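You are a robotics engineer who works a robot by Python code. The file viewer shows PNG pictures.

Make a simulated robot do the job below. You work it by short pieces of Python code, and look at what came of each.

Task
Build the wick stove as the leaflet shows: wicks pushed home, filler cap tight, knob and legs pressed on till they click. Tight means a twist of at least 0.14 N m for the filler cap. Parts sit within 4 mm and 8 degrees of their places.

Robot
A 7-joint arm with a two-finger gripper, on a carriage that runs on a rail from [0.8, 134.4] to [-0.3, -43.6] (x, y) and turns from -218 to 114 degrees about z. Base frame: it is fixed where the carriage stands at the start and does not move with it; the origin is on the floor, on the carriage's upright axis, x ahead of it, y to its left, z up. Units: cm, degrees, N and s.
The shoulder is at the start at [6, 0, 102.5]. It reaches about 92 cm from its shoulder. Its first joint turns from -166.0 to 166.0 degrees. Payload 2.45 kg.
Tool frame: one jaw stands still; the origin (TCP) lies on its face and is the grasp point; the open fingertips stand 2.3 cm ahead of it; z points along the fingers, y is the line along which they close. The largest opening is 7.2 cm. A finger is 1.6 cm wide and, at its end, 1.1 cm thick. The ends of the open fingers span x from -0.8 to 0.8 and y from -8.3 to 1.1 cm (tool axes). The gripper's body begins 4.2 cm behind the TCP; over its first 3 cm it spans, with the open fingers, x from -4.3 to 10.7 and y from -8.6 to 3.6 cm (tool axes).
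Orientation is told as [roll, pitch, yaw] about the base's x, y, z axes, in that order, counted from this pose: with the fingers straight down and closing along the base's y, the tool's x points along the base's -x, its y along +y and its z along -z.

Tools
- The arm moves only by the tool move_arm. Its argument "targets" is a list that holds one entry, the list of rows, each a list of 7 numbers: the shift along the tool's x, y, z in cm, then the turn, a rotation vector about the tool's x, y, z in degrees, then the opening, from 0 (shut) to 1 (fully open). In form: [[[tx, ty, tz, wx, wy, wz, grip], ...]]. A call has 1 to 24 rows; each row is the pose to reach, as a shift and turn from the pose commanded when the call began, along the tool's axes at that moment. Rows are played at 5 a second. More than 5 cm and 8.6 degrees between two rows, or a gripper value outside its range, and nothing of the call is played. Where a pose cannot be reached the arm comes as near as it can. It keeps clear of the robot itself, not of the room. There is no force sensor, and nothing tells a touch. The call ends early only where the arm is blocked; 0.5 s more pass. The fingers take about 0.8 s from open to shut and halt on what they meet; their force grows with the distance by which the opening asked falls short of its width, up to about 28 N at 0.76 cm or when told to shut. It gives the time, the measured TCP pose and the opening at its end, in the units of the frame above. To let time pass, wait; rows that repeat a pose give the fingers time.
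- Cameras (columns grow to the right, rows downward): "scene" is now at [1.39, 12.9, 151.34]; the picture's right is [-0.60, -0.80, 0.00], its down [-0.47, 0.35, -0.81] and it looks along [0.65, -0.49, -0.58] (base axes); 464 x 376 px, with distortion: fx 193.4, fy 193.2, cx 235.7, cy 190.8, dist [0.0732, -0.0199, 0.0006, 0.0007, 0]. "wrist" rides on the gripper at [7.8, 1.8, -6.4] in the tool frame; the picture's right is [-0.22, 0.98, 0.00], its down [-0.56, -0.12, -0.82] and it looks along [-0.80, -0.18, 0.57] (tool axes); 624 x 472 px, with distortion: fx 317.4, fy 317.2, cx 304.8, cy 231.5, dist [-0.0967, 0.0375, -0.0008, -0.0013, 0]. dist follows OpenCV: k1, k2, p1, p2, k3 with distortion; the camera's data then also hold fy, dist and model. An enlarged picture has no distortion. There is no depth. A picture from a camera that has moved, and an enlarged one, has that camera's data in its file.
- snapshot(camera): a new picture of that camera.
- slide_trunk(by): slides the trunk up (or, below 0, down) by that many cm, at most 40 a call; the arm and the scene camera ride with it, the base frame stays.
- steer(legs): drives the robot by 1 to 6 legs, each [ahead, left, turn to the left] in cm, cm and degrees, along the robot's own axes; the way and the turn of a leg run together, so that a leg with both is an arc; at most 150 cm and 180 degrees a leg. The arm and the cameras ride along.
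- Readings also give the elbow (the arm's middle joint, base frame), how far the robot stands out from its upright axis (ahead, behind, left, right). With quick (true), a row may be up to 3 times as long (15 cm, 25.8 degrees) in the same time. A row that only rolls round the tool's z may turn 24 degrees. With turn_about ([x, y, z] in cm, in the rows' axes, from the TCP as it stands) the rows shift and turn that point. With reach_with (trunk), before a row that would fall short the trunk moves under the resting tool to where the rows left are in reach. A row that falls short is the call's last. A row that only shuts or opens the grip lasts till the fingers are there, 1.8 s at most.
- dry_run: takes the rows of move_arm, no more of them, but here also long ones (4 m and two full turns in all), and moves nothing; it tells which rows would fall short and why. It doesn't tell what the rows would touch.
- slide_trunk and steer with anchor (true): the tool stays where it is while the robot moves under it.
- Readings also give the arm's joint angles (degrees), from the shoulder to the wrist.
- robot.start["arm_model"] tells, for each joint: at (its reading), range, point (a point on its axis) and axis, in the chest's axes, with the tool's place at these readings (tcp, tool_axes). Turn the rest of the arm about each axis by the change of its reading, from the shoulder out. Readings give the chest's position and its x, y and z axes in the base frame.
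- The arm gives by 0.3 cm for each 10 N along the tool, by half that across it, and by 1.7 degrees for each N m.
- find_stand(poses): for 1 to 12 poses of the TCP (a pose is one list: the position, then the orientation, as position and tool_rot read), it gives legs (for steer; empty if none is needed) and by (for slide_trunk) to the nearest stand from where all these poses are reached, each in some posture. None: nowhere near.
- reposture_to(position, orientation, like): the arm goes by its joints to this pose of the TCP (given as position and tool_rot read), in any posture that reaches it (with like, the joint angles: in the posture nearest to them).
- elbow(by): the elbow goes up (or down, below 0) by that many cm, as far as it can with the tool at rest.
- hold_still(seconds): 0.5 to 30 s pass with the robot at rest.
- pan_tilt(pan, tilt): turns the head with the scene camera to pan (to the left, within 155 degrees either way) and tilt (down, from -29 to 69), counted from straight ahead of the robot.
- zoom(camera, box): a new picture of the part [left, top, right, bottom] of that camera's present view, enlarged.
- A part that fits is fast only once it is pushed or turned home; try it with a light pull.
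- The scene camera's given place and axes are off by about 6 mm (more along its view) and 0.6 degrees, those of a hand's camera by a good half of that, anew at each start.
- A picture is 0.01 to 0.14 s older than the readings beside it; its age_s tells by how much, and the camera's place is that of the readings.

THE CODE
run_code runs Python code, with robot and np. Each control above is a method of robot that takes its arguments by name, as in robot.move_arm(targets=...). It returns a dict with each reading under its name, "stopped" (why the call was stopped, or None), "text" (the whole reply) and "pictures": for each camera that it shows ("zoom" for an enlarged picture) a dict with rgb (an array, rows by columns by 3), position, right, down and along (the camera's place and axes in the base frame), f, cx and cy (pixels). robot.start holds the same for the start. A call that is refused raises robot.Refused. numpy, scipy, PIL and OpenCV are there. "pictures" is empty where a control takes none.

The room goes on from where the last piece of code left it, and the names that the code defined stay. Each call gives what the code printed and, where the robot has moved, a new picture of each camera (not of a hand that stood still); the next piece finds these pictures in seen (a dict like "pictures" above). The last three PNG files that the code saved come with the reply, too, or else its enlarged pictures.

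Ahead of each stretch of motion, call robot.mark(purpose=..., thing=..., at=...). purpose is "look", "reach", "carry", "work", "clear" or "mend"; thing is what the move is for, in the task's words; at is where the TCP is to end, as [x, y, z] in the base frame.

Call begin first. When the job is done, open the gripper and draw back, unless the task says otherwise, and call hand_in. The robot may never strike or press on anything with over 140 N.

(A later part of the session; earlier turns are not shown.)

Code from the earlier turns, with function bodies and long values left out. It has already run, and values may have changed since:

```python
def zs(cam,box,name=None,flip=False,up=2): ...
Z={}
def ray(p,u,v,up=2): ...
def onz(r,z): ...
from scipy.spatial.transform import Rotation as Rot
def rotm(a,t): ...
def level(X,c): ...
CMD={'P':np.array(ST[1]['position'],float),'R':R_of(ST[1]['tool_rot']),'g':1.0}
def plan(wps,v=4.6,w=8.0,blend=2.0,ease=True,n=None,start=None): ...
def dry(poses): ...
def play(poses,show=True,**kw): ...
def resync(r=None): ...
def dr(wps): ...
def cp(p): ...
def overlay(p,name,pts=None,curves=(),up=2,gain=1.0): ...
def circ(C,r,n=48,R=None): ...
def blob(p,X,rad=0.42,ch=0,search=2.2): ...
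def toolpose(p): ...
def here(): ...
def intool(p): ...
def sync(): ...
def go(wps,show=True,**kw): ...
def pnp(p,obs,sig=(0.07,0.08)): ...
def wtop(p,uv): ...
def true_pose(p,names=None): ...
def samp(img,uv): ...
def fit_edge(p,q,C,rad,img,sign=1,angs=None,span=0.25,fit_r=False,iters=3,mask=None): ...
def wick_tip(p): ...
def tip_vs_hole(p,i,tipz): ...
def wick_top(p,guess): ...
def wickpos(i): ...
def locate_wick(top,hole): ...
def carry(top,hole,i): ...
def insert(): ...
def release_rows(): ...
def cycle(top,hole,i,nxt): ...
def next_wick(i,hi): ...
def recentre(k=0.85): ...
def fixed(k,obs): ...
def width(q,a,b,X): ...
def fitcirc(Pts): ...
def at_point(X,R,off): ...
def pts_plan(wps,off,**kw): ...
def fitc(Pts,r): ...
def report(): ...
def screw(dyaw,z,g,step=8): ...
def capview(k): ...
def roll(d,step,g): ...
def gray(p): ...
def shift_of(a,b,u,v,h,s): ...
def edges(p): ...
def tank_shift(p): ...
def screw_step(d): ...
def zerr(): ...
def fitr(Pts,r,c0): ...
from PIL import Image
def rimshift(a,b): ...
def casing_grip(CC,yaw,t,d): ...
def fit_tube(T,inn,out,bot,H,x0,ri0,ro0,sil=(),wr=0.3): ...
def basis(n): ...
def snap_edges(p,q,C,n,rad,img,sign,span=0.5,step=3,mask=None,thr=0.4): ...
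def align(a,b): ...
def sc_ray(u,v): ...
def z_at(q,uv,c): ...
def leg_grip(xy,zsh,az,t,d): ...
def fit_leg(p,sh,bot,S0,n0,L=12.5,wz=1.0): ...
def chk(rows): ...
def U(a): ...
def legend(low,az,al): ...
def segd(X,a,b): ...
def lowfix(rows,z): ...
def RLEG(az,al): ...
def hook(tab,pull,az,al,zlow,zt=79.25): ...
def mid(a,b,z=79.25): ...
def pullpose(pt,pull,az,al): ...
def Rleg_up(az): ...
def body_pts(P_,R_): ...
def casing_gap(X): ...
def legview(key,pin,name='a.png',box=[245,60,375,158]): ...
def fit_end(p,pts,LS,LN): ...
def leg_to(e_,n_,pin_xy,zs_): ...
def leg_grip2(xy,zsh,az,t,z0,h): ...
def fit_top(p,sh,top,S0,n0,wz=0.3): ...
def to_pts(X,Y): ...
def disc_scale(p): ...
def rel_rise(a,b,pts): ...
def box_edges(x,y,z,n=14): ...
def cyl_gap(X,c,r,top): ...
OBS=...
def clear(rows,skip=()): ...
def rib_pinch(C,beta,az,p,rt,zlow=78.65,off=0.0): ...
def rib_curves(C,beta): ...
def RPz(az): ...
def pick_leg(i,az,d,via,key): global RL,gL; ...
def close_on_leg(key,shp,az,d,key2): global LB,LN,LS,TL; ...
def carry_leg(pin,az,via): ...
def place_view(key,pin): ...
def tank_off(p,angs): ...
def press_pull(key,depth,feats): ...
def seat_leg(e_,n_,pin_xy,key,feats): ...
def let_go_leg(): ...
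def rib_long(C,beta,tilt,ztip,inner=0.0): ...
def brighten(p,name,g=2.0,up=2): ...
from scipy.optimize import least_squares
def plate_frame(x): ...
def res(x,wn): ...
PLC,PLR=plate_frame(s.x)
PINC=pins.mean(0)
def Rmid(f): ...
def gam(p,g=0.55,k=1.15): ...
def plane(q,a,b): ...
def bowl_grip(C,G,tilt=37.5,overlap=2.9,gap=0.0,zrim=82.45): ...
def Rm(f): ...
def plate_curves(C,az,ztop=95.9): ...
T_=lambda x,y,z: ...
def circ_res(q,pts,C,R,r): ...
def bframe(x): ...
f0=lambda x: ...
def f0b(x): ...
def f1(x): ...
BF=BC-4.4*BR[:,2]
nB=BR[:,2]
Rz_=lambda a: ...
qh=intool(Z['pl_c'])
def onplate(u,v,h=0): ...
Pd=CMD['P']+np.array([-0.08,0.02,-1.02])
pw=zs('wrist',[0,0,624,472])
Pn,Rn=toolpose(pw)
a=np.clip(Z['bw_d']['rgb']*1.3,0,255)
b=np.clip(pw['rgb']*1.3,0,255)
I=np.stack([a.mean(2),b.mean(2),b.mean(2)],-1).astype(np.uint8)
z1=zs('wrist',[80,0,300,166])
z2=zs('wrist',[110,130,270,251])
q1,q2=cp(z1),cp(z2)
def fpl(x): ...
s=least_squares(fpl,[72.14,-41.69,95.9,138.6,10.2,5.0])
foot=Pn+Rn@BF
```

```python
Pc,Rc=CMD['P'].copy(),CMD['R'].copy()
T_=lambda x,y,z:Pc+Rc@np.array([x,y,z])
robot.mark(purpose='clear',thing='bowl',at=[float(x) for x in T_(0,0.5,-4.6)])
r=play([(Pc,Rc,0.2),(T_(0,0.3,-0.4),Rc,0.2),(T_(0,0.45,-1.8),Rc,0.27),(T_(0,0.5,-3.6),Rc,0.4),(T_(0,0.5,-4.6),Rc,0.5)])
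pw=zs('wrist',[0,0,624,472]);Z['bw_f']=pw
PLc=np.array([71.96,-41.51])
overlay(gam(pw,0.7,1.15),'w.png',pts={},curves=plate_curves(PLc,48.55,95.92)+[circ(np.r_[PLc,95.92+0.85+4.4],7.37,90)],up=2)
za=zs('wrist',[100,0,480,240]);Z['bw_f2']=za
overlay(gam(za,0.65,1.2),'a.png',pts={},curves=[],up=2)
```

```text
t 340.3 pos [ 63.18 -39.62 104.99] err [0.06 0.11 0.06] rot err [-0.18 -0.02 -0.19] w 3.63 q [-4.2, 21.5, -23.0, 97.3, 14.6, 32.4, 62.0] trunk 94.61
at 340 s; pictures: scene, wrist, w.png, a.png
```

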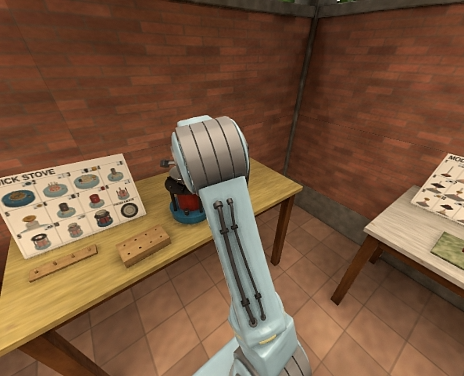

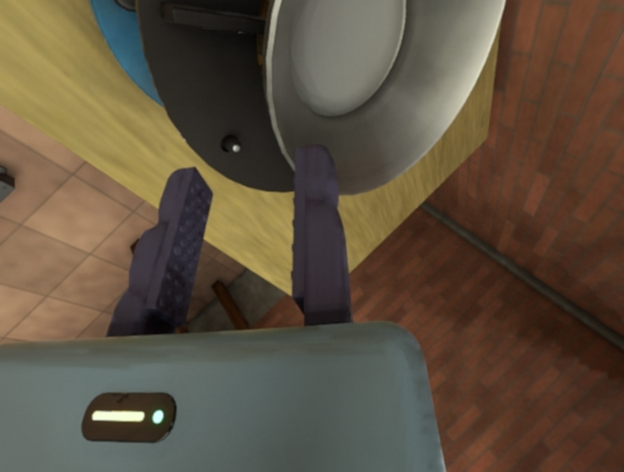

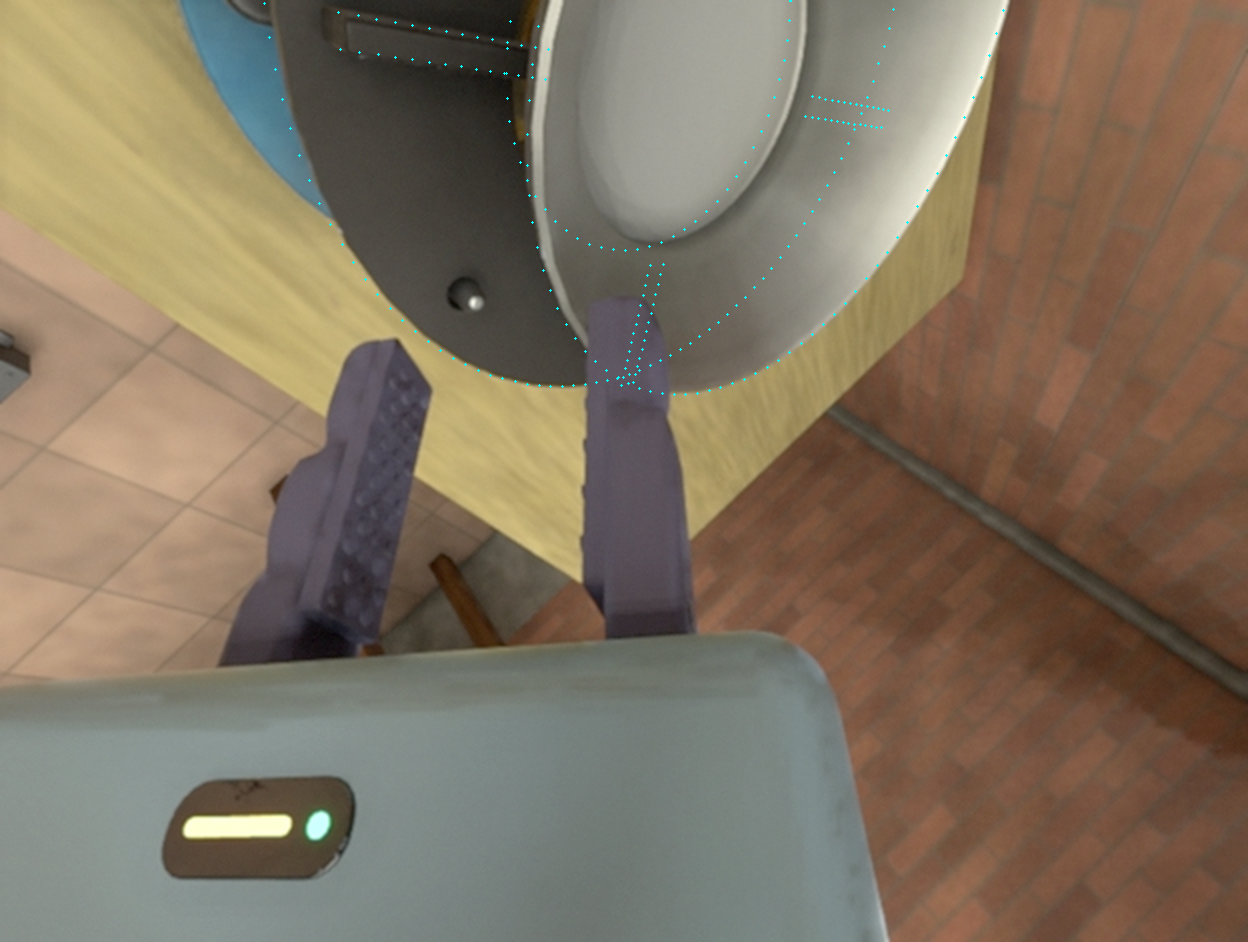

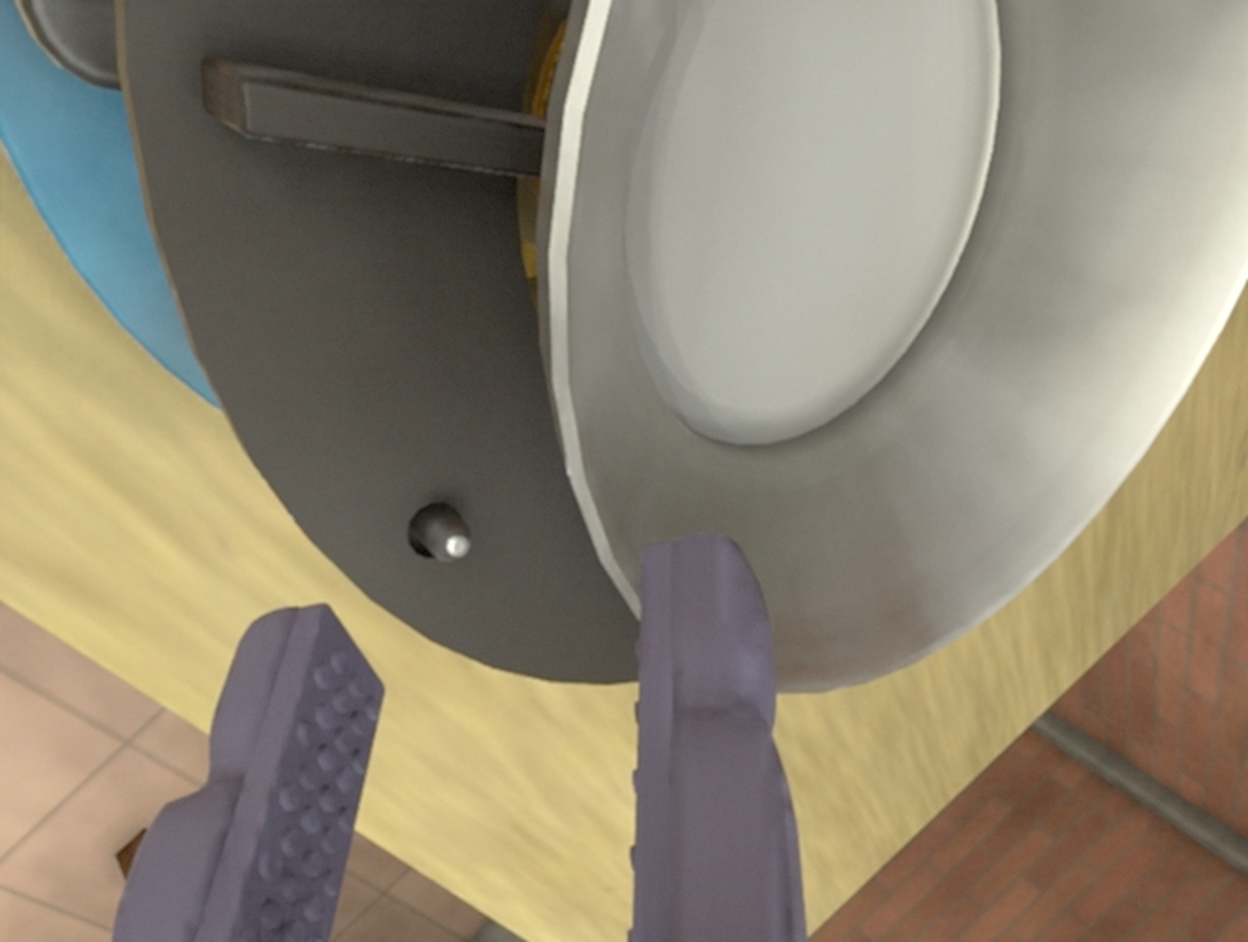

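```python
qa=cp(za)
rimp=[(586,0),(565,107),(553,205),(549,300),(553,395),(567,473),(590,535),(615,585),(790,693),(850,686),(920,660),(990,617),(1060,556),(1130,473),(1190,385),(1245,285)]
def fb(x): return circ_res(qa,rimp,x[:3],Rot.from_rotvec([x[3]-1,x[4]-1,0]).as_matrix(),7.36)
sb=least_squares(fb,[72,-41.5,101.2,1,1],diff_step=1e-4);print('bowl rim',sb.x[:3],'tilt',np.degrees(sb.x[3:]-1),'rms',np.sqrt(np.mean(sb.fun**2)).round(2))
def fp(x):
    C=x[:3];o=[np.linalg.norm(onz(ray(qa,*uv),C[2])[:2]-C[:2])-10.18 for uv in [(126,45),(153,215),(195,355),(245,450),(300,527),(365,595),(430,640),(495,668),(555,680),(615,684)]]
    for uv,r_,s_ in (((240,75),9.3,-1),((246,139),9.3,1)):
        X=onz(ray(qa,*uv),C[2]+1.6)-C;o+=[0.5*(X@U(138.55)-r_),X@U(228.55)-0.29*s_]
    o+=list(onz(ray(qa,457,546),C[2]+0.85)[:2]-(C+8.5*U(183.55))[:2]-np.array([0.09,0.05]))
    return np.array(o)
sp=least_squares(fp,[72,-41.5,95.9]);print('plate',sp.x,'rms',np.sqrt(np.mean(sp.fun**2)).round(3),' bowl rim minus plate',sb.x[:3]-sp.x)
Rend=rotm([0,0,1],np.radians(-25))@CMD['R']
Pend=np.array([52.0,-62.0,110.0])
rows=plan([(CMD['P']-4*CMD['R'][:,2]+np.array([0,-1.5,0]),rotm([0,0,1],np.radians(-2))@CMD['R'],0.8),(Pend,Rend,1.0)],v=4.0,w=6)
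OBS['bowl']=((72.14,-41.69),7.5,101.3)
chk(rows);clear(rows);d=dry(rows)['text'];print(d)
assert 'every' in d
robot.mark(purpose='clear',thing='wick stove',at=[float(x) for x in Pend])
r=play(rows)
ps=zs('scene',[156,152,226,228]);Z['final']=ps
overlay(gam(ps,0.7,1.15),'s.png',pts={},curves=[circ(np.r_[PINC,95.9],10.17,60),circ(np.r_[PINC,101.15],7.37,60)],up=2)
pl=zs('scene',[0,145,155,262]);overlay(pl,'l.png',pts={},curves=[],up=2)
```

```text
bowl rim [ 72.06 -41.59 101.14] tilt [-0.31 -0.38] rms 0.95
plate [ 72.05 -41.7   95.85] rms 0.019  bowl rim minus plate [0.01 0.11 5.29]
max step 3.88 3.87
wrist dist [54.1, 54.0, 53.9, 53.9, 54.2, 54.7, 55.4, 56.0, 56.3]
{'bowl-link': 9.4, 'bowl-box': 9.4, 'plate-box': 10.8, 'plate-link': 11.6, 'P2-box': 12.1, 'P2-link': 12.9, 'P1-box': 16.1}
every row is in reach
every row is in reach
t 342.5 pos [ 52.06 -61.96 110.11] err [0.06 0.04 0.11] rot err [ 0.21 -0.1   0.21] w 7.19 q [12.4, 19.8, -33.9, 92.2, 13.6, 42.9, 59.0] trunk 94.61
at 342 s; pictures: scene, wrist, s.png, l.png
```

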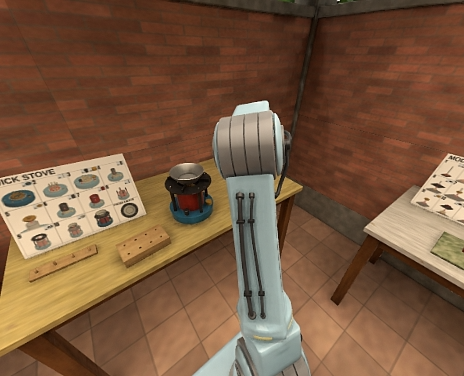

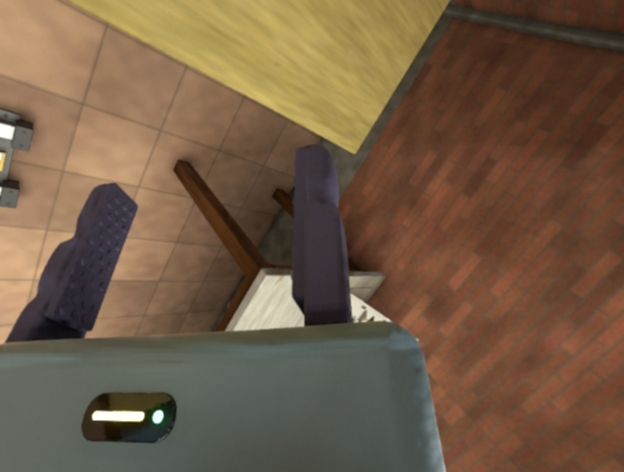

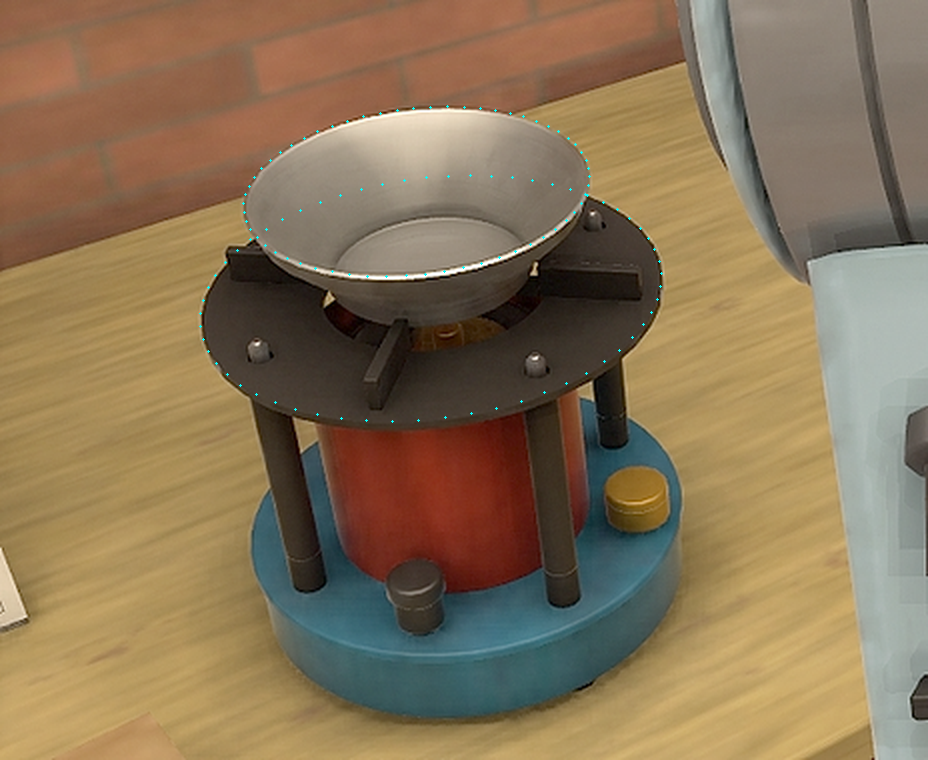

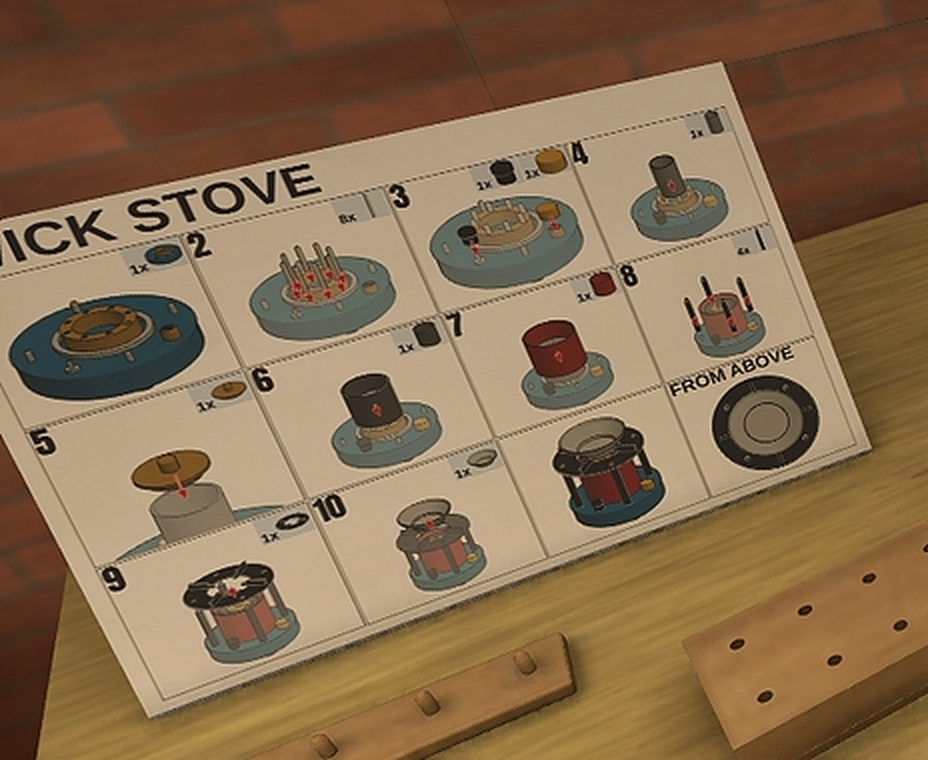

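Request:
hand_in()

```text
Handed in.
```

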